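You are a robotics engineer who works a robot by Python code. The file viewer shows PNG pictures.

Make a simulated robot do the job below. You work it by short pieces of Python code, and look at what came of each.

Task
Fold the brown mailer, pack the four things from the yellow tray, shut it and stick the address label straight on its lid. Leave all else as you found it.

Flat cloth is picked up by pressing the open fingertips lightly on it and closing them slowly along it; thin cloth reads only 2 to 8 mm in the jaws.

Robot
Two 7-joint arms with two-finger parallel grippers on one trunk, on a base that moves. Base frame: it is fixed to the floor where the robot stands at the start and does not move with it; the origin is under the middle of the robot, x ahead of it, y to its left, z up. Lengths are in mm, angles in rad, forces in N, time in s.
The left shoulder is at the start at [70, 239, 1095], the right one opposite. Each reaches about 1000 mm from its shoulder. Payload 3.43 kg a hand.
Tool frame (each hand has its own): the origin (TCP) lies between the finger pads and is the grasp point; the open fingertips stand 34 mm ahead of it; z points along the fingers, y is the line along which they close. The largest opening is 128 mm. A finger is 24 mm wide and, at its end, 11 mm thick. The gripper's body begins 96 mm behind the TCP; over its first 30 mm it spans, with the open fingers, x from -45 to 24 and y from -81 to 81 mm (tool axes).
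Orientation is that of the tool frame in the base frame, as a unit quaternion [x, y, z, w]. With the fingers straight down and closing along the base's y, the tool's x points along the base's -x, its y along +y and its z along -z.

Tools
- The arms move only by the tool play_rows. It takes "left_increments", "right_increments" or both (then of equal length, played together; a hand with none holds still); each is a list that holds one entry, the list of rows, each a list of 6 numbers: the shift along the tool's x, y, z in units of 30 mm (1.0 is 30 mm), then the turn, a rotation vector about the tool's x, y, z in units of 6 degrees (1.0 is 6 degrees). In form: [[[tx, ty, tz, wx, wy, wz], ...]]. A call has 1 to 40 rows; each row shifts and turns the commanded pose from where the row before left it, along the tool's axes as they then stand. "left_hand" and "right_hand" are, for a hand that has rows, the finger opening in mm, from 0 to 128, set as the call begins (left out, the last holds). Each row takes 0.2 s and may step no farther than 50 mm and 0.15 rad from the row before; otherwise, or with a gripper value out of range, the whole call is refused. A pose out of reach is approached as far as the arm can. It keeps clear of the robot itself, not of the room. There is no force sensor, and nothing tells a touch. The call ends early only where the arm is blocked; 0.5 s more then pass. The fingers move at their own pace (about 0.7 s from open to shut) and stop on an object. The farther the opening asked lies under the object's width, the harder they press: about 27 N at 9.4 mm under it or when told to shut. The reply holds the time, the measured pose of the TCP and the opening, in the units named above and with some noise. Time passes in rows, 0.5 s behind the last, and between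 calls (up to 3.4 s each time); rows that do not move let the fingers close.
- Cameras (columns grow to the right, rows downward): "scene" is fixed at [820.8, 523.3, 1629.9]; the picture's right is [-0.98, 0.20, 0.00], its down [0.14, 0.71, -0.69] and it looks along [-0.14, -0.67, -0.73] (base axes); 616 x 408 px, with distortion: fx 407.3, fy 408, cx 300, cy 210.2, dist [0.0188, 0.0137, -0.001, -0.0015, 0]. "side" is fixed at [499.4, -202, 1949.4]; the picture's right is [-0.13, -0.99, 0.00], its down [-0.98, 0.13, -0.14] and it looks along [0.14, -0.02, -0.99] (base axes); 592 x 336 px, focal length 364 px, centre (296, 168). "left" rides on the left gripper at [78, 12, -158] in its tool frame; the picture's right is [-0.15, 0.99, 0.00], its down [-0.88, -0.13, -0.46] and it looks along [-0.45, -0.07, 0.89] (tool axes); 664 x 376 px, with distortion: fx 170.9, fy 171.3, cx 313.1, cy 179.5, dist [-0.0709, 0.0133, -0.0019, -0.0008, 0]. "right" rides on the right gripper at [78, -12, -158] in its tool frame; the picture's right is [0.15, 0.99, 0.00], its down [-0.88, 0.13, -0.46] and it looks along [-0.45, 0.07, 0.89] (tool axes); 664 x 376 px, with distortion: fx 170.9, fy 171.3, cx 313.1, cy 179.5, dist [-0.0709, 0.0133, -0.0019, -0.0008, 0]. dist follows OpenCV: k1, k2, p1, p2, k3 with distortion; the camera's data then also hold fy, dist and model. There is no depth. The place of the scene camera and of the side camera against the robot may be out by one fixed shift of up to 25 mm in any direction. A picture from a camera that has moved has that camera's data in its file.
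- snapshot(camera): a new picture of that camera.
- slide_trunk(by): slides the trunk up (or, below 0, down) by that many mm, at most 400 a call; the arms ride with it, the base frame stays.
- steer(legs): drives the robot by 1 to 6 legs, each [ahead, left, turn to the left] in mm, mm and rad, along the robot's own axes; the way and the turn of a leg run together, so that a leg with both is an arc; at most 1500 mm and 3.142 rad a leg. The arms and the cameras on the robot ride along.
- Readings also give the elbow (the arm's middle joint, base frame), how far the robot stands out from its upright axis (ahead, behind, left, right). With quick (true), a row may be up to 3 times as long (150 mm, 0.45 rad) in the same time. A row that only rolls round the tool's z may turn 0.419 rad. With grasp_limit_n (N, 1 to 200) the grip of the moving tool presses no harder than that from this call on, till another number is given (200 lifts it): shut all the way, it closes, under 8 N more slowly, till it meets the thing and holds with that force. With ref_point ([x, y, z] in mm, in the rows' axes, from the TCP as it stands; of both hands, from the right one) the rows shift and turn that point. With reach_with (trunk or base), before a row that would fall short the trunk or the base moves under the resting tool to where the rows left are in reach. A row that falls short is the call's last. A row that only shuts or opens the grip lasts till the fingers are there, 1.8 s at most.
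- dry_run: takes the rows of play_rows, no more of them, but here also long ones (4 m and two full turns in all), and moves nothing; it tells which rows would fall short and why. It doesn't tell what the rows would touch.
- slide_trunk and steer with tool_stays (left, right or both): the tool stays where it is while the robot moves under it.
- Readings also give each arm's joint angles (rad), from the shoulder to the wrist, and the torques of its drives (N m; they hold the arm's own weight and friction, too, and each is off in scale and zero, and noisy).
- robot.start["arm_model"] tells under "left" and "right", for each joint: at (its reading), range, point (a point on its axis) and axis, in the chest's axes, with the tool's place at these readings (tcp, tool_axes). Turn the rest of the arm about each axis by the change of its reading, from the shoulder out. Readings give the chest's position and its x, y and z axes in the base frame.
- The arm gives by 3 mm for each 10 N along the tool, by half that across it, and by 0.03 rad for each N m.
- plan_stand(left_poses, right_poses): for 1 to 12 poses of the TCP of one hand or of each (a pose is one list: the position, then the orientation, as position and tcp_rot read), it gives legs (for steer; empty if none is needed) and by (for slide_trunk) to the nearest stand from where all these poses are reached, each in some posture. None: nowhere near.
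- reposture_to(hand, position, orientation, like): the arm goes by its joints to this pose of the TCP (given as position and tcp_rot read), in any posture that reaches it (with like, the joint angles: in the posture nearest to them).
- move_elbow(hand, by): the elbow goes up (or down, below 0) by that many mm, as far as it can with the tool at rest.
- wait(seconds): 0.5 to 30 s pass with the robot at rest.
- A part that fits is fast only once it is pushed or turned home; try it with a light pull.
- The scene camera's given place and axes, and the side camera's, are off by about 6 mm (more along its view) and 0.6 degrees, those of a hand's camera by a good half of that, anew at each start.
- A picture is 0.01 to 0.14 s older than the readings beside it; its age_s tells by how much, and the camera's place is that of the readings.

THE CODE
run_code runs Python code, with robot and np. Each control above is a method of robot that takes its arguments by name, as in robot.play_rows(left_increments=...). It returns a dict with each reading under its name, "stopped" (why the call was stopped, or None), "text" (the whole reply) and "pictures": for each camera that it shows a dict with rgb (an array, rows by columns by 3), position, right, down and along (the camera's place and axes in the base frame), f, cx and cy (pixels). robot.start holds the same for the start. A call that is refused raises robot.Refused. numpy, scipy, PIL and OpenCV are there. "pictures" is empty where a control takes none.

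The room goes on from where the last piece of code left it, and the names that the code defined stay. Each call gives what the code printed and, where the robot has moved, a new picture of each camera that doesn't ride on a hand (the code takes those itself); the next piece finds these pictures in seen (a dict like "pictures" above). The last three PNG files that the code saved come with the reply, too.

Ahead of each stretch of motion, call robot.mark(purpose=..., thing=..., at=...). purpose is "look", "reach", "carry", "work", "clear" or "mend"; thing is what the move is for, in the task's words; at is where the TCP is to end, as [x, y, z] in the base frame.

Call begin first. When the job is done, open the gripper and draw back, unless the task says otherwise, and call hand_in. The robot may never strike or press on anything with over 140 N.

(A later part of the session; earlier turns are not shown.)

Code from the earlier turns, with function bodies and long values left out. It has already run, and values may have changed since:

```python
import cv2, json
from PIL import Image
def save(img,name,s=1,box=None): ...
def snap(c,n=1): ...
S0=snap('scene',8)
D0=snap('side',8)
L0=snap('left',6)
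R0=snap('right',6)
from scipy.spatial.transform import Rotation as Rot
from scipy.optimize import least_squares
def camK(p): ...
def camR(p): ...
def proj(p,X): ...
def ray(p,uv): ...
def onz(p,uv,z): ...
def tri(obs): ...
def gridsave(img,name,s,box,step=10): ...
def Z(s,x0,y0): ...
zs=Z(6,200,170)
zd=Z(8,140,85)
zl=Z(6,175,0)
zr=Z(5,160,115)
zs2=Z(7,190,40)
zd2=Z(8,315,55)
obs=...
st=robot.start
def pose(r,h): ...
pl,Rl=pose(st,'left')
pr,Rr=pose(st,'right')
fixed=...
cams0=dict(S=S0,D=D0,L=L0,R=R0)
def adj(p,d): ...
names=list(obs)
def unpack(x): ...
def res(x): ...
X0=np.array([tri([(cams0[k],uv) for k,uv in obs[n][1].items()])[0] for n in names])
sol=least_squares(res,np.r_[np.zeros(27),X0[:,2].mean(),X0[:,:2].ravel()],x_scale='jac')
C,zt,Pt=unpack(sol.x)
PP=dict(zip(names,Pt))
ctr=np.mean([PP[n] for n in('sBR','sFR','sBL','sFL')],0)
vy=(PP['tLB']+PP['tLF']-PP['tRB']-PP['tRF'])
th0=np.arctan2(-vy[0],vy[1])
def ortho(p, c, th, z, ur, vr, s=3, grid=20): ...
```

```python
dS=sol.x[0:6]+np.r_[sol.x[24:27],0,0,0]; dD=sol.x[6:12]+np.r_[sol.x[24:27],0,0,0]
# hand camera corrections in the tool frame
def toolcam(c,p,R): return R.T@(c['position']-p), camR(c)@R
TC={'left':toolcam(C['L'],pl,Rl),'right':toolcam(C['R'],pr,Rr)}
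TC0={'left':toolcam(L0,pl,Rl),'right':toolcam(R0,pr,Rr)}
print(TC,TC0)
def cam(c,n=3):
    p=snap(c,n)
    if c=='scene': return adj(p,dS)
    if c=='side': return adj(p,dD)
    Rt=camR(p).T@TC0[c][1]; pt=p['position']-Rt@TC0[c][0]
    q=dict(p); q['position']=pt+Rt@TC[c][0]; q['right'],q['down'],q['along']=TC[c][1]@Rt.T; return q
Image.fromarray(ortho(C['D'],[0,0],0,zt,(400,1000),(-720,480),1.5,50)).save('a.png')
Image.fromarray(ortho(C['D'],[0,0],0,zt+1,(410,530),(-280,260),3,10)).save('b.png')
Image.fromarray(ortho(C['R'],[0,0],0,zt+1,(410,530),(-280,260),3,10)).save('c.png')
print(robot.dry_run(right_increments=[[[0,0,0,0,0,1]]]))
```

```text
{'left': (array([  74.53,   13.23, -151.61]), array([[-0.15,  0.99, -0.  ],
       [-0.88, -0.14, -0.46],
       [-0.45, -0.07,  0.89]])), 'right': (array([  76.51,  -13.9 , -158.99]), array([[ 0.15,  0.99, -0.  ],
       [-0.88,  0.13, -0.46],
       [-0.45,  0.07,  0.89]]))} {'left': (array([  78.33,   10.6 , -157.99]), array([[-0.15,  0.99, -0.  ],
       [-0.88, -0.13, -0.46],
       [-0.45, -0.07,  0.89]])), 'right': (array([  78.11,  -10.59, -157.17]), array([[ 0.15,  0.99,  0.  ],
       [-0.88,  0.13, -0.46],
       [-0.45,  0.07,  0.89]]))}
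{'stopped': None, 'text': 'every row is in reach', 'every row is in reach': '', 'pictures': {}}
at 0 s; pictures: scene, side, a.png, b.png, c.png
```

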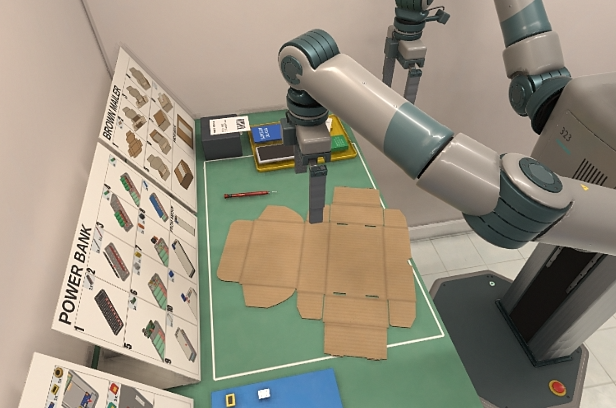

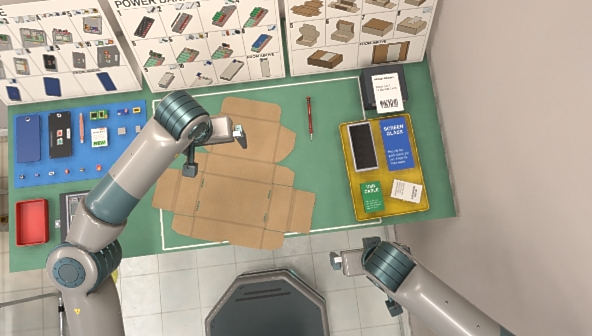

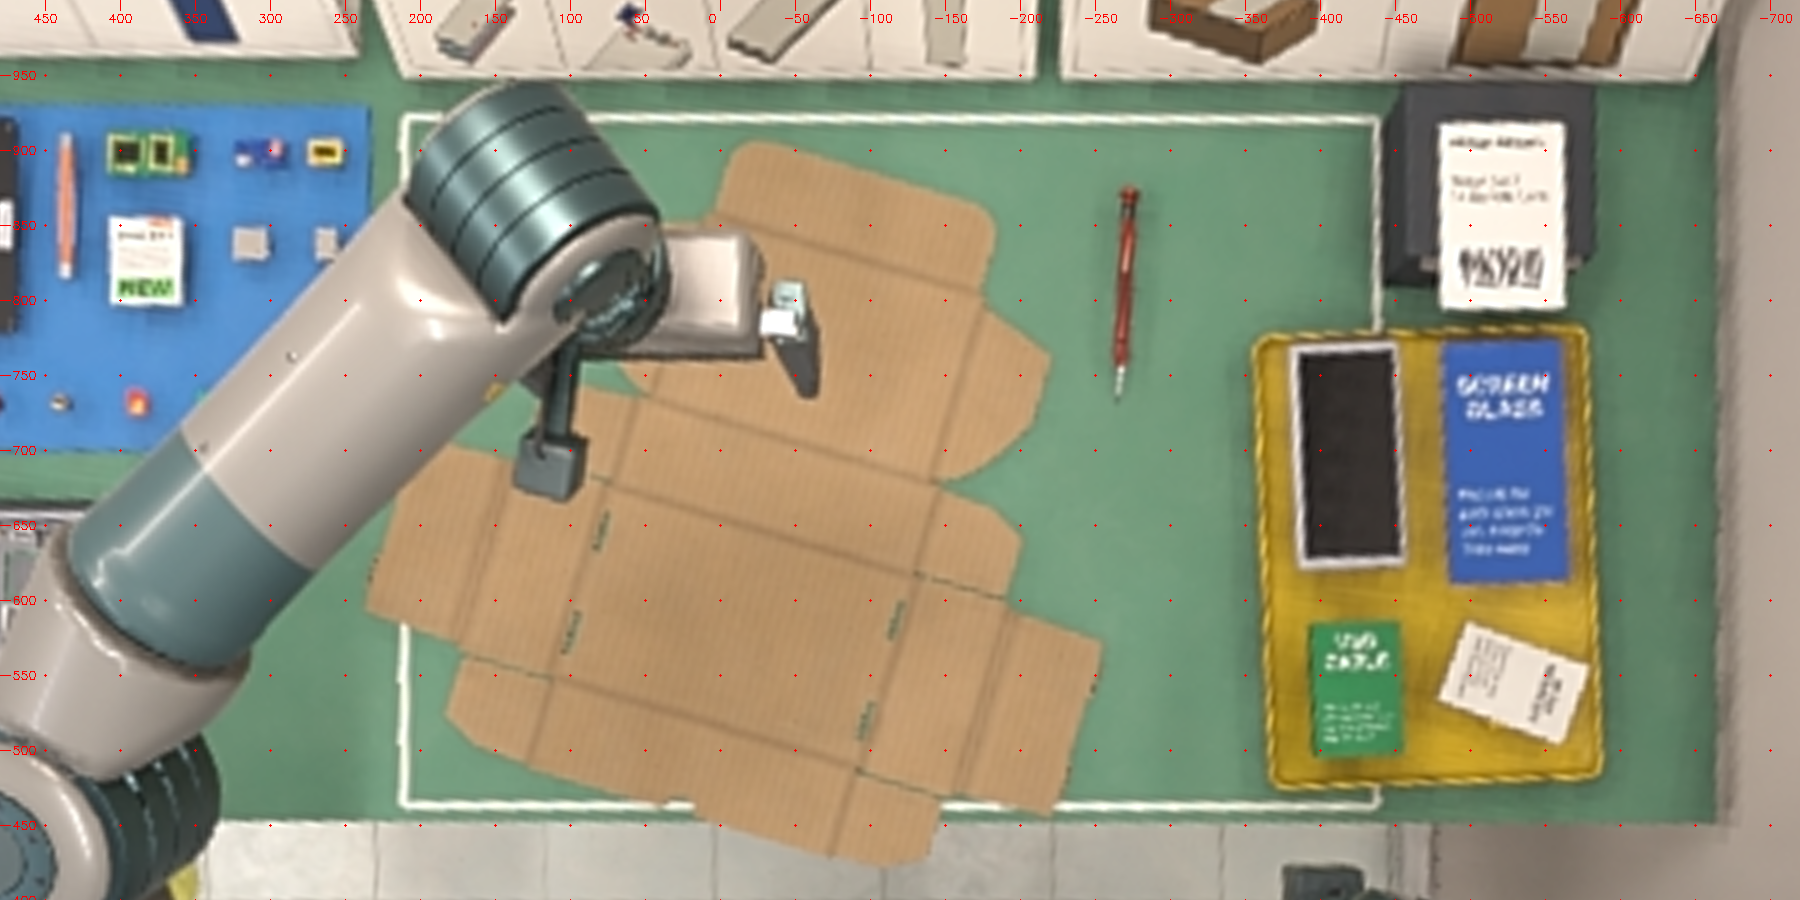

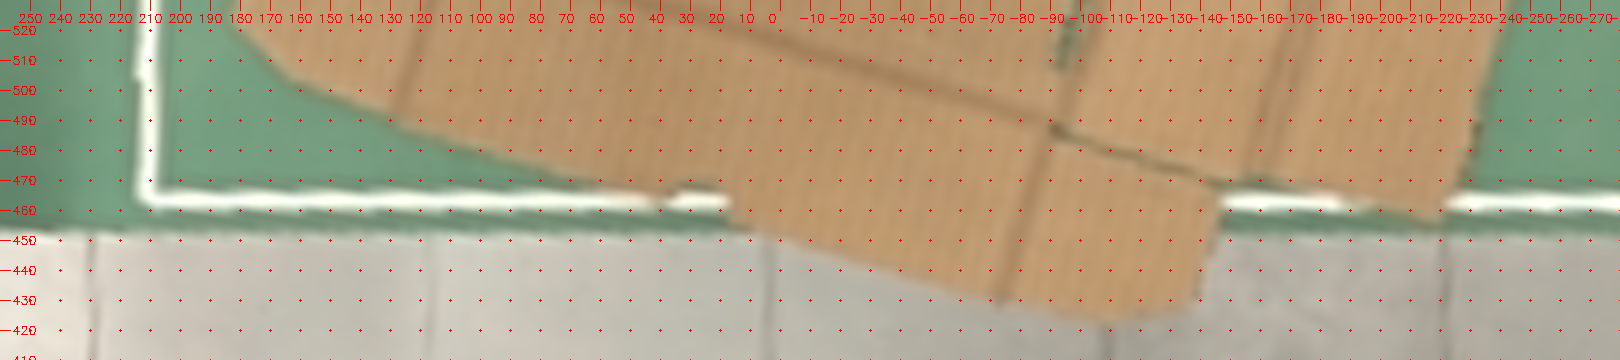

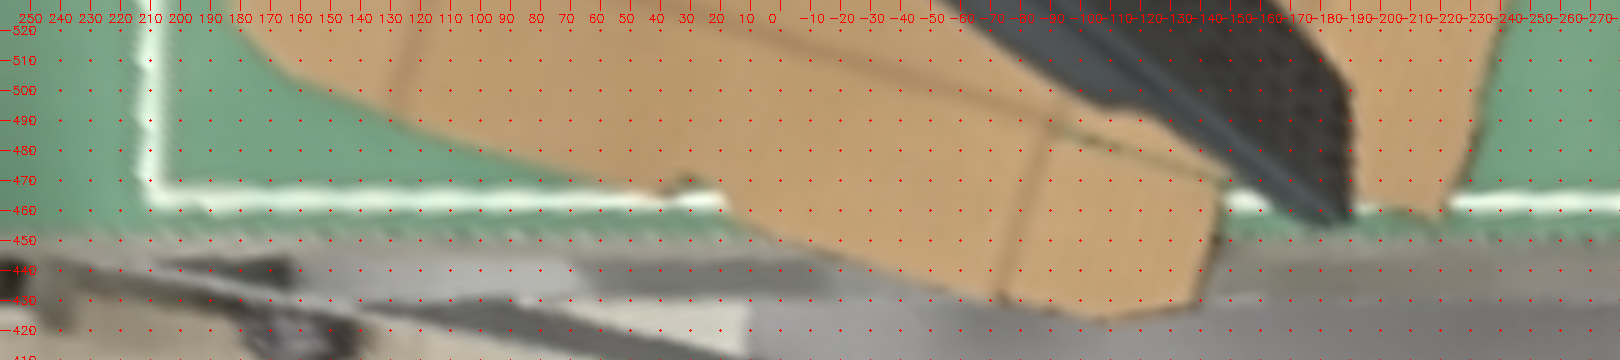

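```python
k=lambda X,Y:np.array([X/2.5-.5,Y/2.5-.5])
print('wall foot',onz(C['R'],[k(668,10),k(662,290)],0))
print('plant',tri([(C['R'],k(1195,325)),(C['D'],np.array([330/3,828/3]))]))
print('rack',onz(C['R'],[k(1260,312),k(1355,315),k(1395,100)],0),onz(C['R'],[k(1260,312),k(1395,100)],300))
print('base',onz(C['R'],[k(890,228),k(995,240),k(1095,178),k(1142,40),k(835,130)],200))
AM=robot.start['arm_model']
def fk(h,q,full=False):
    m=AM[h]; Rm=np.eye(3); t=np.zeros(3); pts=[];axs=[]
    for i in range(7):
        a=np.array(m['axis'][i]); a=a/np.linalg.norm(a); p=np.array(m['point'][i])
        pts.append(Rm@p+t); axs.append(Rm@a)
        Ri=Rot.from_rotvec(a*(q[i]-m['at'][i])).as_matrix()
        t=Rm@(p-Ri@p)+t; Rm=Rm@Ri
    P_=Rm@np.array(m['tcp'])+t; R_=Rm@np.array(m['tool_axes']).T
    return (P_,R_,np.array(pts),np.array(axs)) if full else (P_,R_)
def ik(h,p,R,q0,chest,it=60,kn=0.0,yaw=0):
    rg=np.array(AM[h]['range']); q=np.array(q0,float); Rz=Rot.from_euler('z',yaw).as_matrix(); pt=Rz.T@(p-chest); R=Rz.T@R
    for _ in range(it):
        P_,R_,pts,axs=fk(h,q,True)
        e=np.r_[(pt-P_)/300,Rot.from_matrix(R@R_.T).as_rotvec()]
        J=np.vstack([np.cross(axs,P_-pts).T/300,axs.T])
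        Ji=J.T@np.linalg.inv(J@J.T+1e-4*np.eye(6))
        mid=rg.mean(1); hw=(rg[:,1]-rg[:,0])/2; g=-((q-mid)/hw)**5
        dq=Ji@e+kn*(np.eye(7)-Ji@J)@g
        q=np.clip(q+dq*min(1,.3/max(1e-9,abs(dq).max())),rg[:,0],rg[:,1])
        if np.linalg.norm(e)<1e-4 and kn==0: break
    return q,np.linalg.norm(e),chest+pts@Rz.T
def frame(z,x=None,y=None):
    z=np.array(z,float); z/=np.linalg.norm(z)
    if x is not None:
        x=np.array(x,float); x=x-z*(x@z); x/=np.linalg.norm(x); y=np.cross(z,x)
    else:
        y=np.array(y,float); y=y-z*(y@z); y/=np.linalg.norm(y); x=np.cross(y,z)
    return np.c_[x,y,z]
def rv(a,deg): a=np.array(a,float); return Rot.from_rotvec(a/np.linalg.norm(a)*np.radians(deg)).as_matrix()
def interp(a,b,t):
    return a[0]+(b[0]-a[0])*t, a[1]@Rot.from_rotvec(t*Rot.from_matrix(a[1].T@b[1]).as_rotvec()).as_matrix()
for chest in ([4,-1,1095],[4,-1,1250],[-100,100,1200],[-100,100,1095]):
  for az in (0,25):
    for sx in (1,-1):
      chest=np.array(chest,float)
      R0_=frame([np.cos(np.radians(az)),np.sin(np.radians(az)),0],y=[0,0,-sx]); p0=np.array([450,-62,850.])-34*R0_[:,2]
      q=np.array(st['right_joint angles']); a=(pr+chest-[4,-1,1095],Rr); worst=0
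      for t in np.linspace(0,1,15):
          q,e,pts=ik('right',*interp(a,(p0,R0_),t),q,chest,20,.1); worst=max(worst,e)
      out=[q.copy(),pts[3]]
      for ph in np.linspace(0,130,14):
          Q=rv([0,1,0],ph)@rv([0,0,1],17*ph/130); h=np.array([500-ph*.55,-80,850.])
          q,e,pts=ik('right',h+Q@(p0-[500,-80,850.]),Q@R0_,q,chest,20,.1); worst=max(worst,e)
      print(chest,az,sx,round(worst,3),out[0],out[1].round(),q,pts[3].round())
```

```text
wall foot [[ -92.98 -667.25    0.  ]
 [ 512.61 -657.63    0.  ]]
plant (array([352.77, 695.75, 211.46]), [array([ 0., -0.]), array([ 0., -0.])])
rack [[ 287.65 1099.04    0.  ]
 [ 245.45 1413.56   -0.  ]
 [-213.34 1095.87    0.  ]] [[296.76 747.97 300.  ]
 [-82.7  745.57 300.  ]]
base [[ 278.2  -117.47  200.  ]
 [ 261.88  122.97  200.  ]
 [ 104.83  300.49  200.  ]
 [-131.22  291.58  200.  ]
 [ 118.58 -271.57  200.  ]]
[   4.   -1. 1095.] 0 1 2.524 [-1.15  2.57  0.83  2.51  1.9  -2.01  3.  ] [ 419. -452. 1229.] [-1.15  2.57  1.01  1.69  2.64 -1.32 -0.68] [ 419. -449. 1234.]
[   4.   -1. 1095.] 0 -1 2.93 [-1.15  2.57  1.33  2.51 -2.56 -2.01  0.57] [ 417. -445. 1243.] [-1.15  2.57  1.41  1.54 -2.86 -1.91 -3.  ] [ 416. -445. 1246.]
[   4.   -1. 1095.] 25 1 3.238 [-1.15  2.57  0.86  2.51 -1.31 -2.01 -0.74] [ 419. -451. 1230.] [-1.15  2.57  2.57  2.51 -2.86 -2.01 -3.  ] [ 395. -457. 1273.]
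[   4.   -1. 1095.] 25 -1 3.2 [-1.15  2.57  0.9   2.51 -1.41 -2.01  2.24] [ 419. -451. 1231.] [-1.15  2.47  1.19  1.64 -2.86 -1.48 -3.  ] [ 397. -483. 1230.]
[   4.   -1. 1250.] 0 1 2.536 [-1.15  2.57  0.65  2.51  1.56 -2.01  3.  ] [ 418. -455. 1379.] [-1.15  2.57  0.81  1.66  2.62 -1.08 -0.87] [ 419. -452. 1383.]
[   4.   -1. 1250.] 0 -1 3.133 [-1.15  2.57  1.84  2.51 -2.86 -1.94 -1.56] [ 410. -445. 1413.] [-1.15  2.57  1.19  1.51 -2.86 -1.79 -3.  ] [ 418. -447. 1394.]
[   4.   -1. 1250.] 25 1 3.526 [-1.15  2.57  1.41  2.51 -2.86 -1.98 -3.  ] [ 416. -445. 1401.] [-1.15  2.57  2.57  2.51 -2.86 -1.85 -3.  ] [ 395. -457. 1428.]
[   4.   -1. 1250.] 25 -1 2.871 [-1.12  2.34  0.75  1.92 -2.86 -1.41  0.78] [ 391. -498. 1372.] [-1.15  2.57  0.38  1.72 -2.84 -0.88  1.49] [ 416. -462. 1374.]
[-100.  100. 1200.] 0 1 3.307 [-1.15  2.57  0.73  2.51 -1.61 -2.01 -0.71] [ 314. -353. 1331.] [-1.15  2.39  1.44  1.52 -0.77  1.53 -3.  ] [ 273. -407. 1335.]
[-100.  100. 1200.] 0 -1 3.211 [-1.15  2.57  0.87  1.98 -2.86 -2.01  1.09] [ 315. -350. 1335.] [-1.15  2.57  0.68  1.26 -0.38  1.43 -1.16] [ 314. -354. 1330.]
[-100.  100. 1200.] 25 1 1.294 [-1.15  2.57  0.27  2.4  -1.18 -2.    0.57] [ 311. -364. 1322.] [-1.15  2.57  0.49  1.31  0.07  1.29  1.69] [ 313. -358. 1326.]
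[-100.  100. 1200.] 25 -1 1.758 [-1.15  2.57  0.41  2.5  -1.4  -2.01  3.  ] [ 312. -360. 1324.] [-1.15  2.5   0.79  1.35  2.86 -1.28  1.91] [ 300. -377. 1326.]
[-100.  100. 1095.] 0 1 1.246 [-1.15  2.57  0.71  2.51 -0.64 -2.01  0.31] [ 314. -353. 1226.] [-1.15  2.57  0.91  1.26  2.66 -1.62 -0.97] [ 315. -349. 1231.]
[-100.  100. 1095.] 0 -1 2.941 [-1.15  2.57  0.93  2.51 -1.2  -2.01  2.56] [ 315. -349. 1232.] [-1.15  2.57  0.81  1.26 -0.42  1.59 -1.03] [ 315. -351. 1228.]
[-100.  100. 1095.] 25 1 0.662 [-1.15  2.56  0.29  2.49 -0.96 -1.8   0.7 ] [ 310. -366. 1216.] [-1.15  2.57  0.59  1.36 -0.01  1.38  1.87] [ 314. -356. 1223.]
[-100.  100. 1095.] 25 -1 1.423 [-1.15  2.41  0.64  2.51 -0.92 -1.93  3.  ] [ 279. -410. 1208.] [-1.15  2.46  0.88  1.37  2.86 -1.4   2.06] [ 292. -389. 1220.]
at 0 s; pictures: none, as the robot has not moved
```

```python
rng=np.random.default_rng(0)
def allik(h,p,R,chest,n=40,yaw=0):
    rg=np.array(AM[h]['range']); out=[]
    for i in range(n):
        q,e,pts=ik(h,p,R,rng.uniform(rg[:,0]*.8,rg[:,1]*.8),np.array(chest,float),40,0,yaw)
        if e<2e-3:
            q,e,pts=ik(h,p,R,q,np.array(chest,float),25,.15,yaw)
            mg=np.min(np.minimum(q-rg[:,0],rg[:,1]-q))
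            if e<5e-3 and not any(np.abs(q-o[1]).max()<.5 for o in out): out.append((mg,q,pts[3]))
    return sorted(out,key=lambda o:-o[0])
def to_rows(start,poses):
    rows=[];p,R=start
    for p2,R2 in poses:
        rows.append([*(R.T@(p2-p)/30),*(np.degrees(Rot.from_matrix(R.T@R2).as_rotvec())/6)]); p,R=p2,R2
    return [[[float(v) for v in r] for r in rows]]
for chest in ([4,-1,1095],[-100,100,1200],[-100,100,1095]):
  for az in (0,25):
    for sx in (1,-1):
      R0_=frame([np.cos(np.radians(az)),np.sin(np.radians(az)),0],y=[0,0,-sx]); p0=np.array([450,-62,850.])-34*R0_[:,2]
      print(chest,az,sx)
      for o in allik('right',p0,R0_,chest,14)[:3]: print('    ',round(o[0],2),o[1],o[2].round())
      if chest[0]==4: print(robot.dry_run(right_increments=to_rows((pr,Rr),[interp((pr,Rr),(p0,R0_),t) for t in np.linspace(0,1,21)[1:]]))['text'])
```

```text
[4, -1, 1095] 0 1
     0.03 [-0.42 -0.02 -0.72  2.48 -1.11 -0.73 -0.94] [ -83. -208.  696.]
     0.03 [ 0.09  0.33 -1.24  2.48 -1.23 -1.42 -0.61] [ 124. -352.  685.]
right hand would fall short: row 5, 6, 7, 8, 9, 10, 11, 12, 13, 14, 15, 16, 17, 18, 19, 20 (row 5: joint 4 at its end (1 is at the shoulder); short by 15.0 mm and 0.087 rad; another posture of the arm reaches the last pose; with reach_with the robot looks for a place from which the rows are in reach)
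[4, -1, 1095] 0 -1
     0.03 [-0.22  0.17 -0.92  2.48 -1.2  -1.03  2.37] [  -2. -288.  675.]
     0.03 [-0.57 -0.22 -0.56  2.48 -0.88 -0.47  1.91] [-130. -128.  732.]
     0.03 [-0.18  0.2  -0.97  2.48  1.93  1.09 -0.74] [  15. -299.  674.]
right hand would fall short: row 5, 6, 7, 8, 9, 10, 11, 12, 13, 14, 15, 16, 17, 18, 19, 20 (row 5: joint 4 at its end (1 is at the shoulder); short by 6.0 mm and 0.035 rad; another posture of the arm reaches the last pose; with reach_with the robot looks for a place from which the rows are in reach)
[4, -1, 1095] 25 1
right hand would fall short: row 4, 5, 6, 7, 8, 9, 10, 11, 12, 13, 14, 15, 16, 17, 18, 19, 20 (row 4: joint 4 at its end (1 is at the shoulder); short by 5.0 mm and 0.035 rad; the last pose is in reach with the trunk moved by 50.0 mm; with reach_with the robot looks for a place from which the rows are in reach)
[4, -1, 1095] 25 -1
right hand would fall short: row 7, 8, 9, 10, 11, 12, 13, 14, 15, 16, 17, 18, 19, 20 (row 7: joint 4 at its end (1 is at the shoulder); short by 16.0 mm and 0.087 rad; the last pose is in reach with the trunk moved by 50.0 mm; with reach_with the robot looks for a place from which the rows are in reach)
[-100, 100, 1200] 0 1
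     0.33 [-0.24  0.27 -0.48  2.18 -1.04 -0.62 -0.49] [-103. -236.  789.]
     0.33 [ 0.18  0.64 -1.1   2.18 -1.09 -1.2  -0.1 ] [  46. -372.  850.]
     0.33 [-0.34 -0.03 -0.21  2.18 -0.64 -0.33 -1.05] [-147. -120.  787.]
[-100, 100, 1200] 0 -1
     0.33 [-0.29  0.17 -0.38  2.19  2.18  0.51 -0.63] [-124. -194.  785.]
     0.33 [ 0.04  0.57 -0.91  2.19  2.04  1.05 -0.18] [   1. -348.  828.]
     0.13 [-0.37 -0.27 -0.02  2.19  0.3  -0.27  1.02] [-153.  -22.  805.]
[-100, 100, 1200] 25 1
     0.36 [-0.29  0.01  0.11  2.16 -2.    0.6   0.56] [-124. -143.  781.]
     0.36 [-0.14  0.67 -0.53  2.16 -0.88 -0.31 -0.22] [ -54. -393.  856.]
     0.36 [ 0.34  0.95 -1.24  2.16 -1.17 -0.78  0.31] [  68. -469.  948.]
[-100, 100, 1200] 25 -1
     0.36 [-0.11  0.71 -0.58  2.16  2.19  0.36 -0.12] [ -45. -403.  863.]
     0.36 [-0.29  0.01  0.1   2.16  1.14 -0.59  0.56] [-124. -144.  781.]
     0.36 [-0.28  0.33 -0.16  2.16  0.74 -0.27  1.12] [-115. -272.  801.]
[-100, 100, 1095] 0 1
     0.07 [ 0.17  0.58 -0.91  2.44 -0.87 -1.24 -0.46] [  52. -353.  734.]
     0.07 [-0.18  0.14 -0.39  2.44 -0.6  -0.77 -1.05] [ -80. -184.  671.]
[-100, 100, 1095] 0 -1
     0.07 [-0.19  0.12 -0.37  2.44 -0.58 -0.76  2.06] [ -82. -179.  671.]
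     0.07 [ 0.14  0.56 -0.87  2.44  2.28  1.21 -0.49] [  42. -345.  728.]
[-100, 100, 1095] 25 1
     0.1 [-0.07  0.71 -0.44  2.41 -0.26 -0.53 -0.75] [ -27. -405.  760.]
     0.1 [-0.17  0.44 -0.19  2.41  0.3  -0.53 -1.43] [ -68. -315.  706.]
     0.1 [ 0.56  1.05 -1.32  2.41 -0.85 -0.89  0.1 ] [ 101. -494.  898.]
[-100, 100, 1095] 25 -1
     0.1 [-0.19  0.05  0.1   2.41 -2.36  0.79 -2.1 ] [ -81. -163.  670.]
     0.1 [-0.18  0.02  0.12  2.41  0.8  -0.81  1.01] [ -79. -149.  669.]
     0.1 [-0.1   0.66 -0.38  2.41 -0.16 -0.51  2.27] [ -35. -392.  750.]
at 0 s; pictures: scene, side
```

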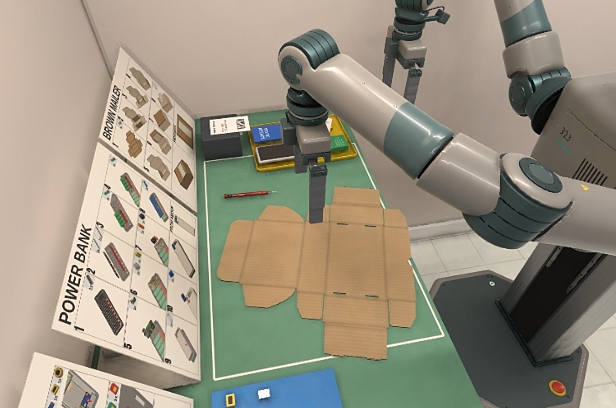

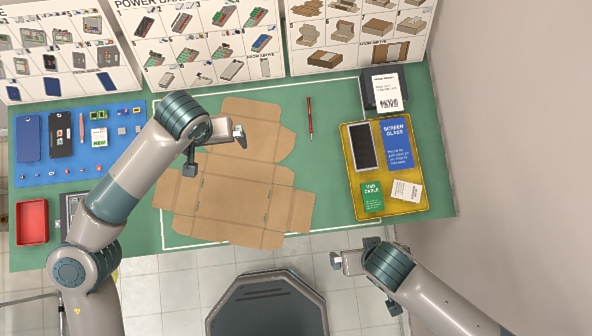

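```python
ZT=848.7
def Bf(c,thd): return np.array([c[0],c[1],ZT]), rv([0,0,1],thd)
def W(B,p,R=None):
    return (B[0]+B[1]@np.array(p,float)) if R is None else (B[0]+B[1]@np.array(p,float),B[1]@R)
def tipp(tip,R): return np.array(tip,float)-34*R[:,2],R
c_,s_=lambda d:np.cos(np.radians(d)),lambda d:np.sin(np.radians(d))
B1=Bf((537,-15),15)
keysR={'pinch':tipp([450,-62,851],frame([1,0,0],y=[0,0,-1])),
 'over':W(B1,*tipp([-45,-85,45],rv([0,1,0],120)@frame([c_(17),s_(17),0],y=[0,0,-1]))),
 'hold':W(B1,*tipp([-66,0,30],rv([0,1,0],90)@frame([c_(40),s_(40),0],y=[0,0,-1])))}
keysL={'under':W(B1,*tipp([130,70,14],frame([-s_(20)*c_(22),-c_(20)*c_(22),-s_(22)],x=[0,0,1]))),
 'side0':W(B1,*tipp([-50,160,-14],frame([c_(20),-s_(20),-.3],x=[0,0,-1]))),
 'side1':W(B1,*tipp([0,100,25],frame([.2,0,-1],x=[-1,0,0])))}
for chest in ([-26,124,1265],[-60,124,1225]):
    print(chest)
    for h,ks in (('right',keysR),('left',keysL)):
        for n,(p,R) in ks.items():
            print(' ',n)
            for o in allik(h,p,R,chest,12)[:3]: print('    ',round(o[0],2),o[1],o[2].round())
```

```text
[-26, 124, 1265]
  pinch
     0.4 [ 0.25  0.75 -1.47  2.11 -1.27 -1.44  0.18] [ 129. -383.  943.]
     0.29 [-0.56 -0.11 -0.07  2.11  0.01  0.01 -1.71] [-156.  -67.  887.]
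     0.28 [-0.56 -0.12 -0.06  2.11  2.29 -0.02  2.3 ] [-156.  -63.  887.]
  over
     0.5 [ 1.55  0.61 -1.98  1.36 -0.99  1.51  2.  ] [ 408. -334. 1250.]
     0.28 [ 1.32  0.65 -1.56  1.36  1.91 -1.73 -1.03] [ 391. -346. 1178.]
  hold
     0.54 [ 0.64  0.78 -0.72  1.85 -1.53  1.47  2.08] [ 251. -397. 1022.]
     0.53 [ 0.63  0.77 -0.71  1.85  1.61 -1.48 -1.06] [ 251. -397. 1021.]
  under
     0.81 [ 1.02  0.41 -1.36  1.05 -0.72  0.96 -1.62] [ 391.  506. 1062.]
     0.15 [ 1.46  0.27 -2.42  1.05 -2.61 -0.91  0.85] [ 453.  460. 1195.]
  side0
     0.4 [-0.15  0.18 -0.93  2.11  2.13  1.03 -2.15] [ -7. 415. 841.]
     0.4 [-0.05  0.25 -1.06  2.11 -1.   -1.16  1.08] [ 38. 444. 843.]
  side1
     0.55 [ 1.47  0.15 -1.8   1.81 -1.91  1.43 -1.16] [ 465.  398. 1214.]
[-60, 124, 1225]
  pinch
     0.32 [-0.3   0.41 -0.55  2.19 -1.23 -0.69 -0.22] [ -86. -270.  837.]
     0.32 [-0.46  0.01 -0.17  2.19 -0.78 -0.22 -0.87] [-154. -112.  827.]
     0.32 [ 0.12  0.73 -1.17  2.19 -1.2  -1.24  0.03] [  61. -376.  890.]
  over
     0.23 [ 1.42  0.59 -1.6   1.23  1.97 -1.78 -1.09] [ 375. -326. 1169.]
  hold
     0.74 [ 1.18  0.91 -1.39  1.78 -1.2   1.13  2.  ] [ 275. -432. 1122.]
     0.49 [ 0.77  0.76 -0.75  1.78  1.67 -1.51 -1.05] [ 250. -391. 1006.]
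  under
     0.75 [ 1.04  0.35 -1.21  0.95 -0.85  1.09 -1.54] [ 369.  484. 1029.]
     0.52 [ 0.8   0.12 -0.38  0.95  1.52 -1.48  1.74] [335. 402. 951.]
  side0
     0.34 [-0.2   0.03 -0.74  2.17 -0.86 -0.93  0.69] [-57. 352. 801.]
  side1
     0.53 [ 1.61  0.13 -1.86  1.73 -1.77  1.34 -1.24] [ 435.  391. 1235.]
     0.4 [ 1.39  0.17 -1.58  1.73  1.2  -1.61  1.83] [ 426.  404. 1145.]
at 0 s; pictures: none, as the robot has not moved
```

```python
cmd={}; last={}
def upd(r,sync=False):
    last.clear(); last.update({k:v for k,v in r.items() if k!='pictures'})
    if sync:
        for h in('left','right'): cmd[h]=pose(r,h)
def show(hs=('left','right')):
    if last.get('stopped'): print('STOPPED',last['stopped'],'\n',last['text'])
    for h in hs:
        p,R=pose(last,h)
        print(h,'tip',p+34*R[:,2],'err',p-cmd[h][0],'rot',np.degrees(Rot.from_matrix(R@cmd[h][1].T).as_rotvec()),'w',last[h+'_width'],'q',np.array(last[h+'_joint angles']),'elb',last[h+'_elbow'])
    print('t',last['time_s'],'chest',last['chest position'])
def plan(start,wps,v=45,w=.13,blend=0,n=None,ease=True):
    """smooth rows through the waypoints; v mm and w rad per row at most; corners rounded over about blend rows"""
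    pts=[start]+list(wps); D=[start]
    for a,b in zip(pts[:-1],pts[1:]):
        c=max(np.linalg.norm(b[0]-a[0])/v,Rot.from_matrix(a[1].T@b[1]).magnitude()/w)
        m=max(1,int(np.ceil(c*10))); D+=[interp(a,b,(i+1)/m) for i in range(m)]
    Ps=np.array([d[0] for d in D]); Q=Rot.from_matrix(np.array([d[1] for d in D])).as_quat()
    for i in range(1,len(Q)):
        if Q[i]@Q[i-1]<0: Q[i]*=-1
    if blend:
        A=np.c_[Ps,Q]; B=A.copy(); hw=int(blend*5)
        for i in range(len(A)):
            k=min(hw,i,len(A)-1-i); B[i]=A[i-k:i+k+1].mean(0)
        Ps,Q=B[:,:3],B[:,3:]
    Rs=Rot.from_quat(Q)
    ds=np.maximum(np.linalg.norm(np.diff(Ps,axis=0),axis=1)/v,(Rs[:-1].inv()*Rs[1:]).magnitude()/w); S=np.r_[0,np.cumsum(ds+1e-9)]
    if n is None: n=max(1,int(np.ceil(S[-1]+(2 if ease and S[-1]>1 else 0))))
    sp=np.ones(n)
    if ease:
        for i,f in enumerate((.33,.67)):
            if i<n: sp[i]=min(sp[i],f); sp[n-1-i]=min(sp[n-1-i],f)
    T=np.cumsum(sp)/sp.sum()*S[-1]; out=[]; M=Rs.as_matrix()
    for t in T:
        i=min(len(S)-2,max(0,np.searchsorted(S,t)-1)); out.append(interp((Ps[i],M[i]),(Ps[i+1],M[i+1]),np.clip((t-S[i])/(S[i+1]-S[i]),0,1)))
    return out
def _args(left,right):
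    n=max(len(left or []),len(right or [])); o={}
    for h,P_ in(('left',left),('right',right)):
        if P_ is not None: o[h]=list(P_)+[P_[-1] if len(P_) else cmd[h]]*(n-len(P_))
    return o,n
def dry(left=None,right=None,start=None):
    o,n=_args(left,right); k=int(np.ceil(n/40))
    a={h+'_increments':to_rows(cmd[h],P_[k-1::k]+([P_[-1]] if n%k else [])) for h,P_ in o.items()}
    return robot.dry_run(**a)['text']
def play(left=None,right=None,lw=None,rw=None,check=True,quiet=False,**kw):
    o,n=_args(left,right)
    if check:
        t=dry(left,right)
        if 'every row is in reach' not in t: print('DRY:',t); raise RuntimeError('not in reach')
    for i in range(0,n,40):
        a={h+'_increments':to_rows(cmd[h],P_[i:i+40]) for h,P_ in o.items()}
        if lw is not None: a['left_hand']=float(lw)
        if rw is not None: a['right_hand']=float(rw)
        r=robot.play_rows(**a,**kw); upd(r)
        for h,P_ in o.items(): cmd[h]=P_[i:i+40][-1]
        if r['stopped']:
            print('STOPPED',r['text'])
            for h in o: cmd[h]=pose(r,h)
            raise RuntimeError('stopped')
    if not quiet: show(list(o))
    return r
robot.mark(purpose='reach',thing='brown mailer',at=[416,-62,851])
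r=robot.steer(legs=[[-27,125,0]]); upd(r,True); print(r['text'])
r=robot.slide_trunk(by=170); upd(r,True); print(r['text'])
```

```text
time_s: 2.1
left_position: [673.2, 110.4, 1108.3]
left_tcp_rot: [0.0, 1.0, 0.001, -0.002]
left_width: 127.9
left_joint angles: [1.92, 0.028, -1.484, 0.888, -1.354, 1.861, -2.234]
left_joint torques: [28.99, 1.41, 6.02, 0.42, 0.13, -0.08, -0.18]
left_elbow: [444.0, 342.9, 1245.0]
right_position: [375.4, -208.7, 1076.2]
right_tcp_rot: [0.0, 1.0, 0.002, -0.002]
right_width: 128.3
right_joint angles: [-0.136, 2.342, 0.396, 2.225, 2.306, -1.264, 0.749]
right_joint torques: [9.34, 13.42, 4.84, -4.79, 0.22, -0.02, 0.0]
right_elbow: [115.1, -413.9, 1395.3]
trunk travel left (down, up): [-575.0, 365.0]
robot x, y, heading: [-28.4, 126.0, 0.004]
stands out: [755.0, 299.0, 302.0, 627.0]
chest position: [-21.4, 123.6, 1094.9]
chest axes: [[1.0, 0.0, -0.0038], [0.0, 1.0, 0.0019], [0.0038, -0.0019, 1.0]]
time_s: 4.7
left_position: [673.8, 109.3, 1279.0]
left_tcp_rot: [0.0, 1.0, 0.0, -0.002]
left_width: 127.9
left_joint angles: [1.92, 0.028, -1.485, 0.887, -1.353, 1.861, -2.234]
left_joint torques: [29.23, 0.41, 6.47, 0.89, 0.11, -0.02, -0.05]
left_elbow: [446.9, 347.1, 1413.8]
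right_position: [375.4, -208.0, 1246.3]
right_tcp_rot: [0.0, 1.0, 0.002, -0.002]
right_width: 128.3
right_joint angles: [-0.134, 2.34, 0.396, 2.225, 2.306, -1.265, 0.749]
right_joint torques: [9.27, 13.2, 5.2, -5.42, 0.24, -0.22, -0.08]
right_elbow: [114.5, -412.3, 1565.4]
trunk travel left (down, up): [-745.0, 195.0]
robot x, y, heading: [-28.4, 126.0, 0.004]
stands out: [756.0, 299.0, 302.0, 628.0]
chest position: [-21.5, 123.2, 1263.7]
chest axes: [[1.0, 0.0, -0.004], [0.0, 1.0, 0.0016], [0.004, -0.0016, 1.0]]
at 5 s; pictures: scene, side
```

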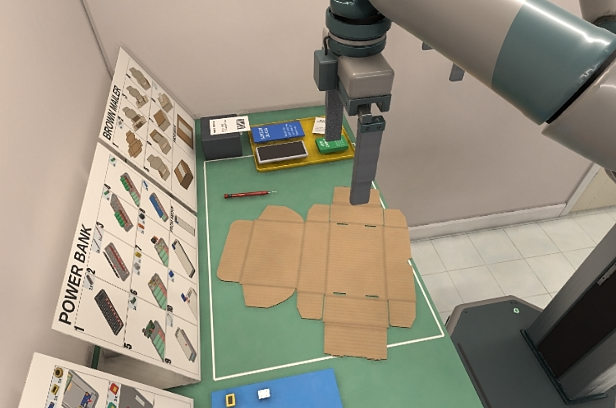

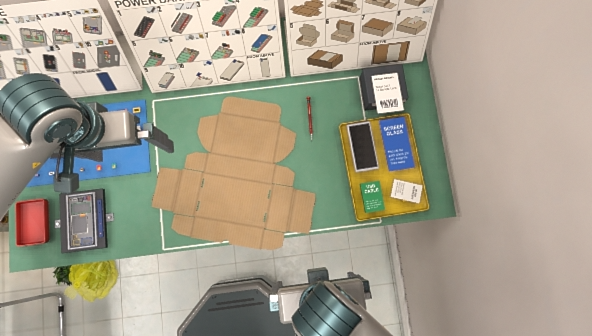

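```python
S1r=snap('scene',8); D1r=snap('side',8); L1r=snap('left',6); R1r=snap('right',6); st1=dict(last)
B0=Bf(ctr,np.degrees(th0)); HZ=1.6
def foldpath(grip,B0,B1,phs,ts,lift):
    g=(B0[1].T@(grip[0]-B0[0]),B0[1].T@grip[1]); h=np.array([-66.5,0,HZ]); out=[]
    for ph,t,l in zip(phs,ts,lift):
        B=interp(B0,B1,t); Q=rv([0,1,0],ph); out.append(W(B,h+Q@(g[0]-h)+[0,0,l],Q@g[1]))
    return out
for sx in (1,-1):
  for az in (0,12):
    Rp=frame([c_(az),s_(az),0],y=[0,0,-sx]); grip=tipp([449.5,-62,851.5],Rp); pre=tipp([405,-66,856],Rp)
    a=plan(cmd['right'],[pre,grip],blend=2)
    ph=np.linspace(0,115,24); f=foldpath(grip,B0,B1,ph,ph/115,np.minimum(ph/10,2))
    print(sx,az,len(a),dry(right=a)); print('    ',dry(right=a+f))
save(L1r['rgb'],'a.png',2.5); save(R1r['rgb'],'b.png',2.5); gridsave(S1r['rgb'],'c.png',9,(190,100,370,180))
```

```text
1 0 19 right hand would fall short: row 4, 5, 6, 7, 8, 9, 10, 11, 12, 13, 14, 15, 16, 17, 18 (row 4: joint 4 at its end (1 is at the shoulder); short by 4.0 mm and 0.017 rad; another posture of the arm reaches the last pose; with reach_with the robot looks for a place from which the rows are in reach)
     right hand would fall short: row 2, 3, 4, 5, 6, 7, 8, 9, 10, 11, 12, 13, 14, 15, 16, 17, 18, 21, 22 (row 2: joint 4 at its end (1 is at the shoulder); short by 4.0 mm and 0.017 rad; another posture of the arm reaches the last pose; with reach_with the robot looks for a place from which the rows are in reach)
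1 12 20 right hand would fall short: row 5, 6, 7, 8, 9, 10, 11, 12, 13, 14, 15, 16, 17, 18, 19 (row 5: joint 4 at its end (1 is at the shoulder); short by 23.0 mm and 0.122 rad; another posture of the arm reaches the last pose; with reach_with the robot looks for a place from which the rows are in reach)
     right hand would fall short: row 3, 4, 5, 6, 7, 8, 9, 10, 11, 12, 13, 14, 15, 16, 17, 18, 22 (row 3: joint 4 at its end (1 is at the shoulder); short by 49.0 mm and 0.262 rad; another posture of the arm reaches the last pose; with reach_with the robot looks for a place from which the rows are in reach)
-1 0 19 right hand would fall short: row 5, 6, 7, 8, 9, 10, 11, 12, 13, 14, 15, 16, 17, 18 (row 5: joint 4 at its end (1 is at the shoulder); short by 13.0 mm and 0.052 rad; another posture of the arm reaches the last pose; with reach_with the robot looks for a place from which the rows are in reach)
     right hand would fall short: row 3, 4, 5, 6, 7, 8, 9, 10, 11, 12, 13, 14, 15, 16, 17, 21, 22 (row 3: joint 4 at its end (1 is at the shoulder); short by 37.0 mm and 0.175 rad; another posture of the arm reaches the last pose; with reach_with the robot looks for a place from which the rows are in reach)
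-1 12 18 right hand would fall short: row 5, 6, 7, 8, 9, 10, 11, 12, 13, 14, 15, 16, 17 (row 5: joint 4 at its end (1 is at the shoulder); short by 9.0 mm and 0.052 rad; another posture of the arm reaches the last pose; with reach_with the robot looks for a place from which the rows are in reach)
     right hand would fall short: row 3, 4, 5, 6, 7, 8, 9, 10, 11, 12, 13, 14, 15, 16, 18, 19, 20, 21 (row 3: joint 4 at its end (1 is at the shoulder); short by 35.0 mm and 0.157 rad; another posture of the arm reaches the last pose; with reach_with the robot looks for a place from which the rows are in reach)
at 5 s; pictures: scene, side, a.png, b.png, c.png
```

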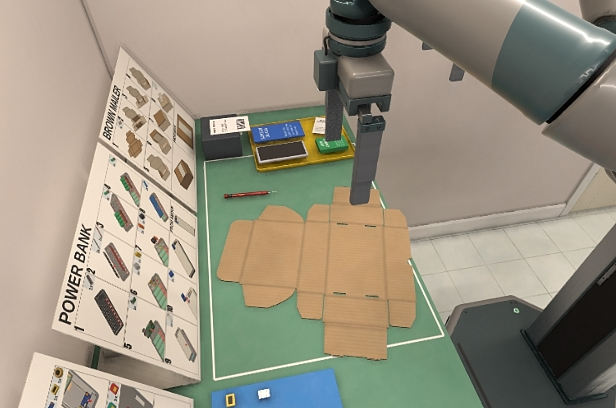

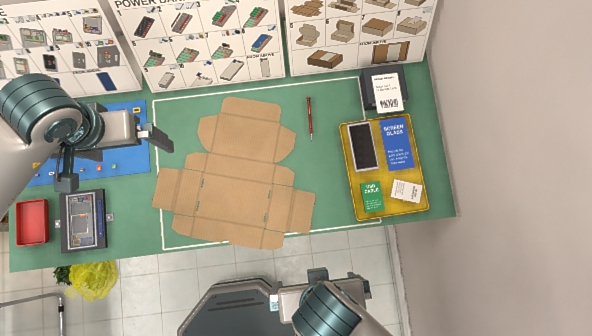

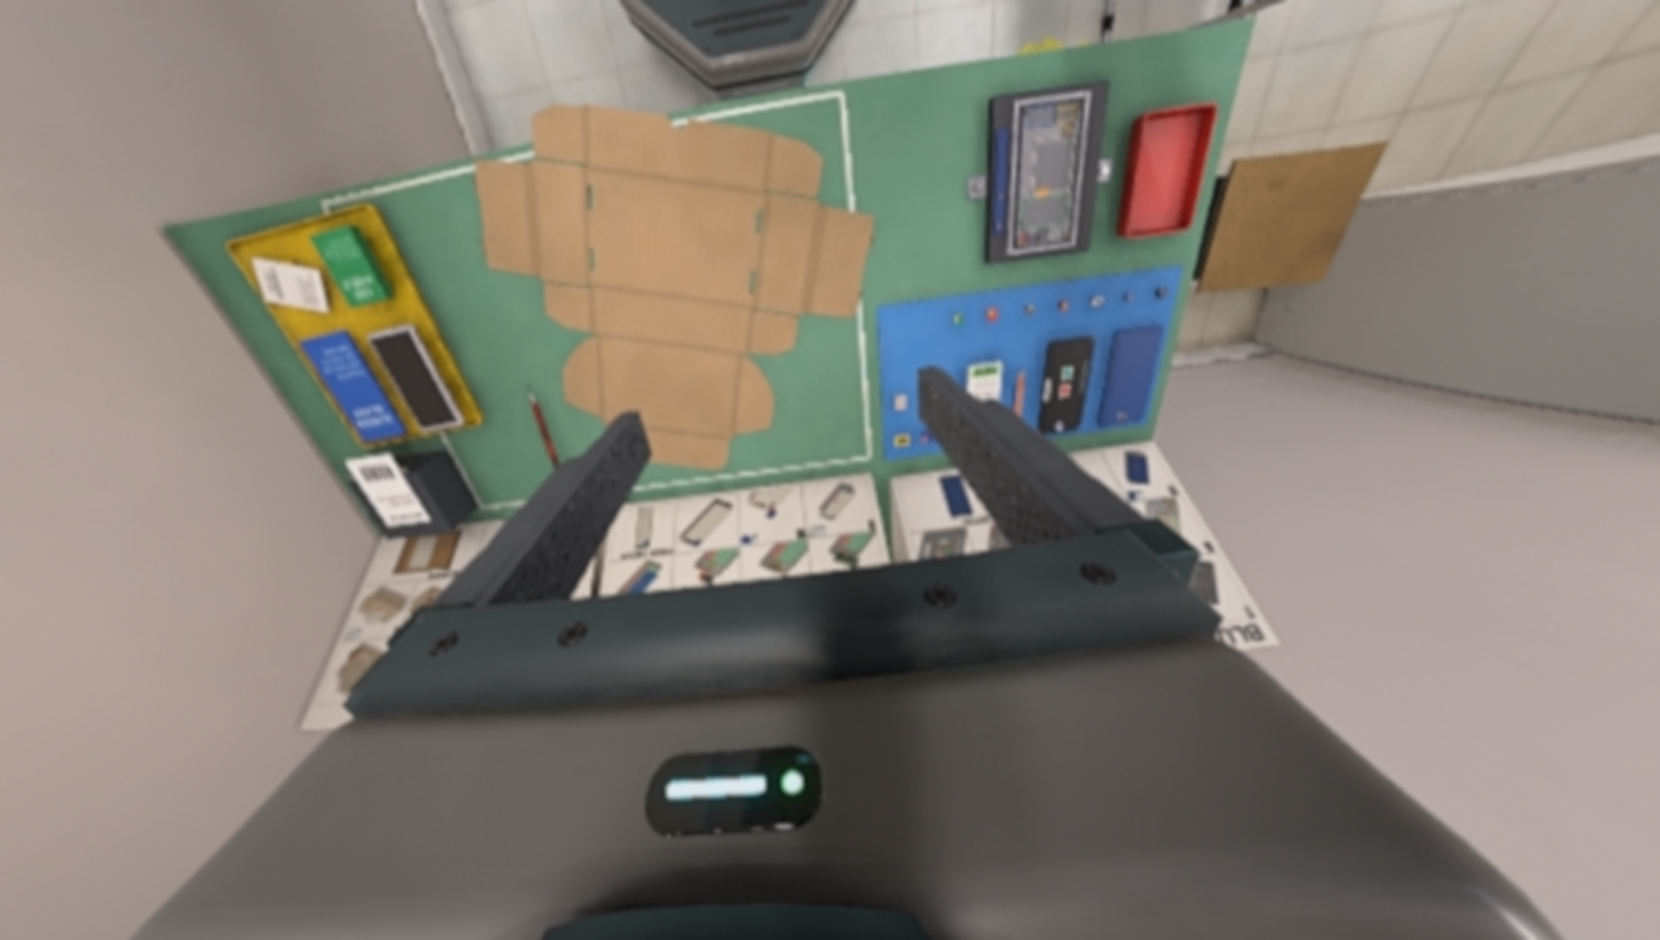

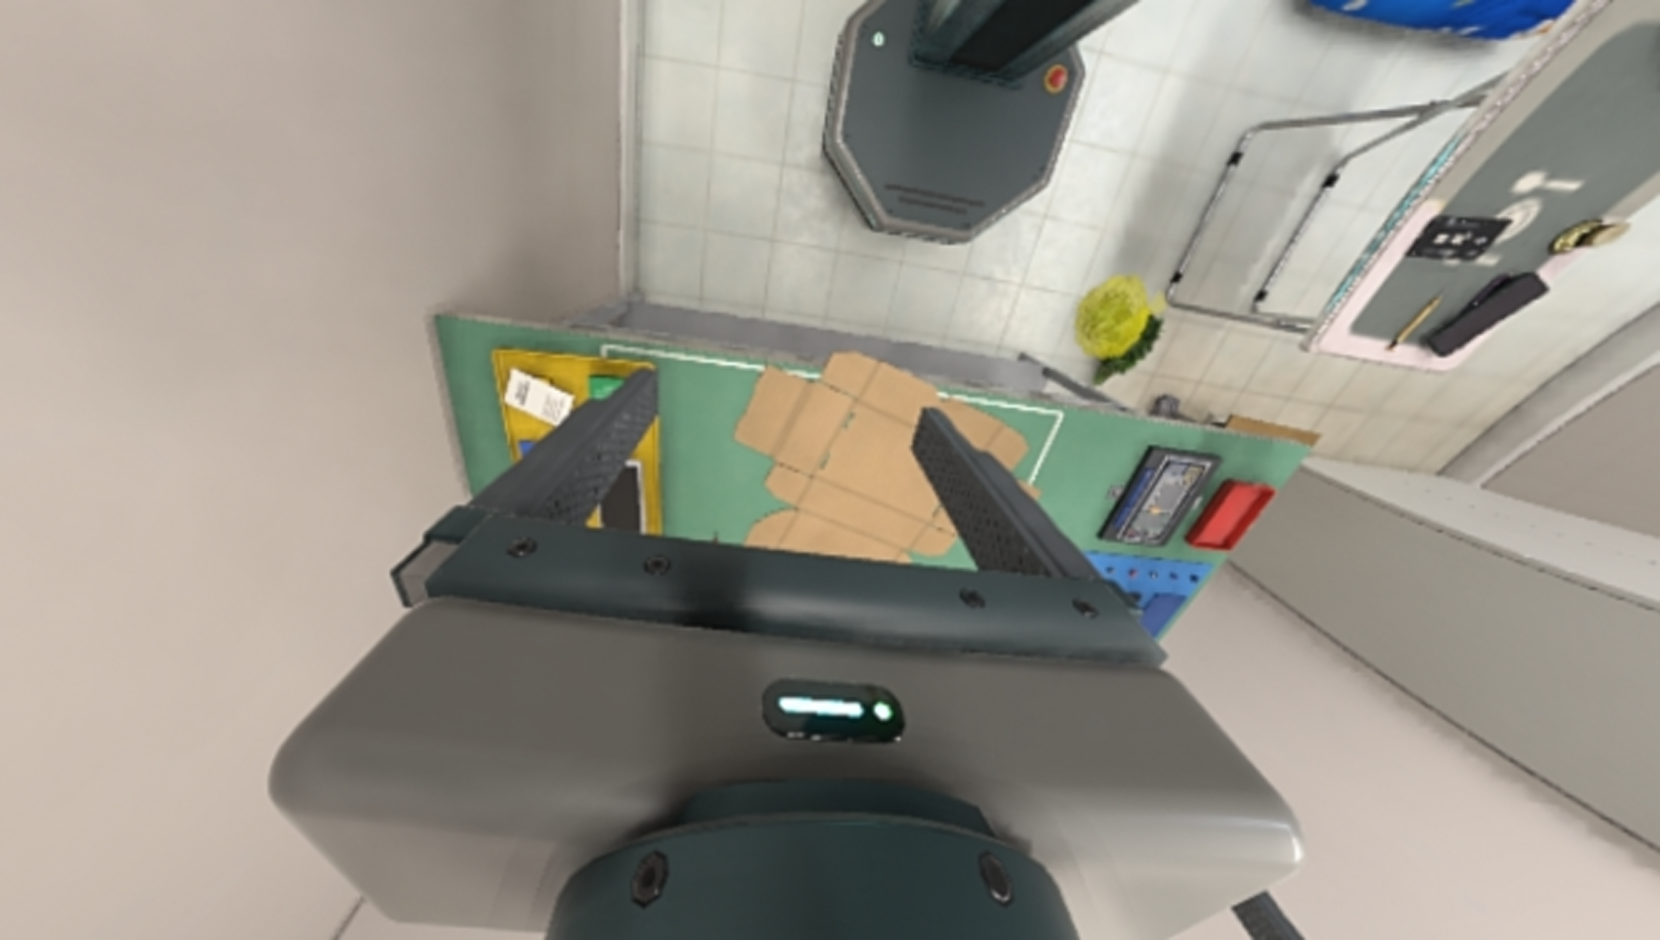

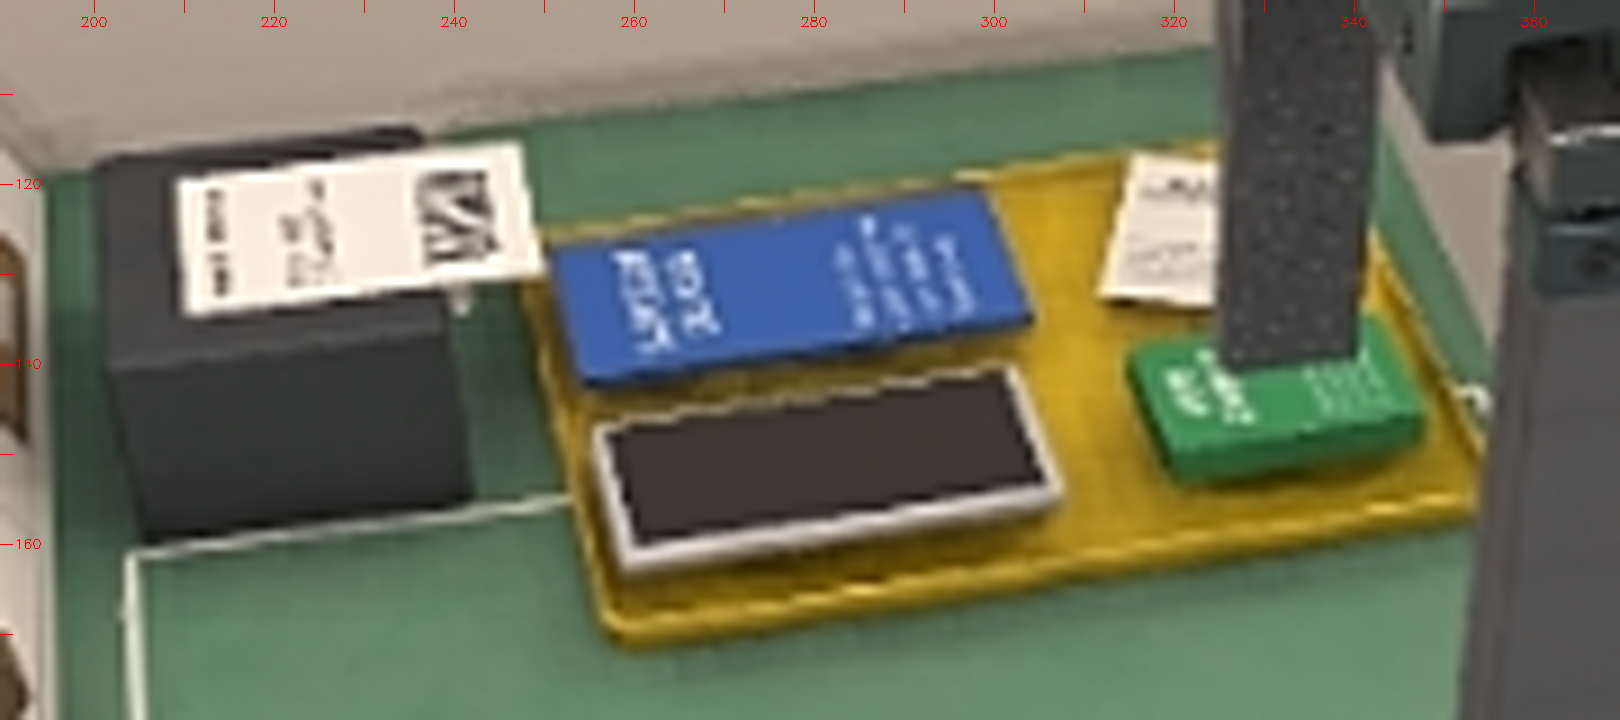

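```python
for sx in (1,-1):
  Rp=frame([1,0,0],y=[0,0,-sx]); grip=tipp([449.5,-62,851.5],Rp); pre=tipp([420,-64,855],Rp)
  for name,tips in (('A',[(560,-150,1010),(540,-100,930),(465,-75,895)]),('B',[(600,-220,1050),(580,-180,950),(470,-110,900)])):
    wp=[tipp(t,interp(cmd['right'],grip,f)[1]) for t,f in zip(tips,(.2,.5,.85))]
    a=plan(cmd['right'],wp+[pre,grip],blend=2)
    ph=np.linspace(0,115,24); f=foldpath(grip,B0,B1,ph,ph/115,np.minimum(ph/10,2))
    sh=np.array([45,-115,1264.])
    print(sx,name,len(a),[int(np.linalg.norm(p-236*R[:,2]-sh)) for p,R in a+f]); print('   ',dry(right=a)); print('    ',dry(right=a+f))
```

```text
1 A 22 [405, 403, 402, 405, 412, 423, 433, 423, 403, 385, 373, 364, 355, 346, 343, 344, 351, 363, 383, 409, 431, 437, 437, 410, 385, 362, 342, 325, 312, 304, 300, 302, 309, 320, 336, 355, 376, 400, 425, 451, 478, 505, 533, 560, 587, 613]
    right hand would fall short: row 10, 11, 12, 13, 14, 15, 16, 17, 18, 19, 20, 21, 22 (row 10: joint 1, 2 at its end (1 is at the shoulder); short by 14.0 mm and 0.087 rad; another posture of the arm reaches the last pose; with reach_with the robot looks for a place from which the rows are in reach)
     right hand would fall short: row 5, 6, 7, 8, 9, 10, 11, 12, 13, 14, 15, 16, 17, 22, 23 (row 5: joint 1, 2 at its end (1 is at the shoulder); short by 15.0 mm and 0.087 rad; another posture of the arm reaches the last pose; with reach_with the robot looks for a place from which the rows are in reach)
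1 B 21 [409, 414, 423, 435, 450, 468, 473, 450, 424, 402, 385, 368, 351, 340, 336, 341, 353, 375, 405, 430, 437, 437, 410, 385, 362, 342, 325, 312, 304, 300, 302, 309, 320, 336, 355, 376, 400, 425, 451, 478, 505, 533, 560, 587, 613]
    right hand would fall short: row 12, 13, 14, 15, 16, 17, 18, 19, 20, 21 (row 12: joint 1, 2 at its end (1 is at the shoulder); short by 20.0 mm and 0.105 rad; another posture of the arm reaches the last pose; with reach_with the robot looks for a place from which the rows are in reach)
     right hand would fall short: row 6, 7, 8, 9, 10, 11, 12, 13, 14, 15, 16, 22, 23 (row 6: joint 1, 2 at its end (1 is at the shoulder); short by 19.0 mm and 0.105 rad; another posture of the arm reaches the last pose; with reach_with the robot looks for a place from which the rows are in reach)
-1 A 22 [407, 407, 409, 414, 422, 433, 443, 431, 408, 388, 371, 358, 345, 335, 330, 332, 340, 354, 376, 406, 431, 437, 437, 410, 385, 362, 342, 325, 312, 304, 300, 302, 309, 320, 336, 355, 376, 400, 425, 451, 478, 505, 533, 560, 587, 613]
    right hand would fall short: row 13, 14, 15, 16, 17, 18, 19, 20, 21, 22 (row 13: joint 1, 7 at its end (1 is at the shoulder); short by 18.0 mm and 0.122 rad; another posture of the arm reaches the last pose; with reach_with the robot looks for a place from which the rows are in reach)
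     right hand would fall short: row 7, 8, 9, 10, 11, 12, 13, 14, 15, 16, 17, 18, 19, 22, 23 (row 7: joint 1, 7 at its end (1 is at the shoulder); short by 35.0 mm and 0.244 rad; another posture of the arm reaches the last pose; with reach_with the robot looks for a place from which the rows are in reach)
-1 B 21 [411, 418, 432, 448, 467, 488, 498, 479, 455, 434, 416, 396, 374, 356, 346, 344, 352, 372, 403, 430, 437, 437, 410, 385, 362, 342, 325, 312, 304, 300, 302, 309, 320, 336, 355, 376, 400, 425, 451, 478, 505, 533, 560, 587, 613]
    right hand would fall short: row 13, 14, 15, 16, 17, 18, 19, 20, 21 (row 13: joint 1, 7 at its end (1 is at the shoulder); short by 13.0 mm and 0.07 rad; another posture of the arm reaches the last pose; with reach_with the robot looks for a place from which the rows are in reach)
     right hand would fall short: row 7, 8, 9, 10, 11, 12, 13, 14, 15, 16, 17, 18, 19, 20, 21, 22, 23 (row 7: joint 1 at its end (1 is at the shoulder); short by 8.0 mm and 0.035 rad; another posture of the arm reaches the last pose; with reach_with the robot looks for a place from which the rows are in reach)
at 5 s; pictures: scene, side
```

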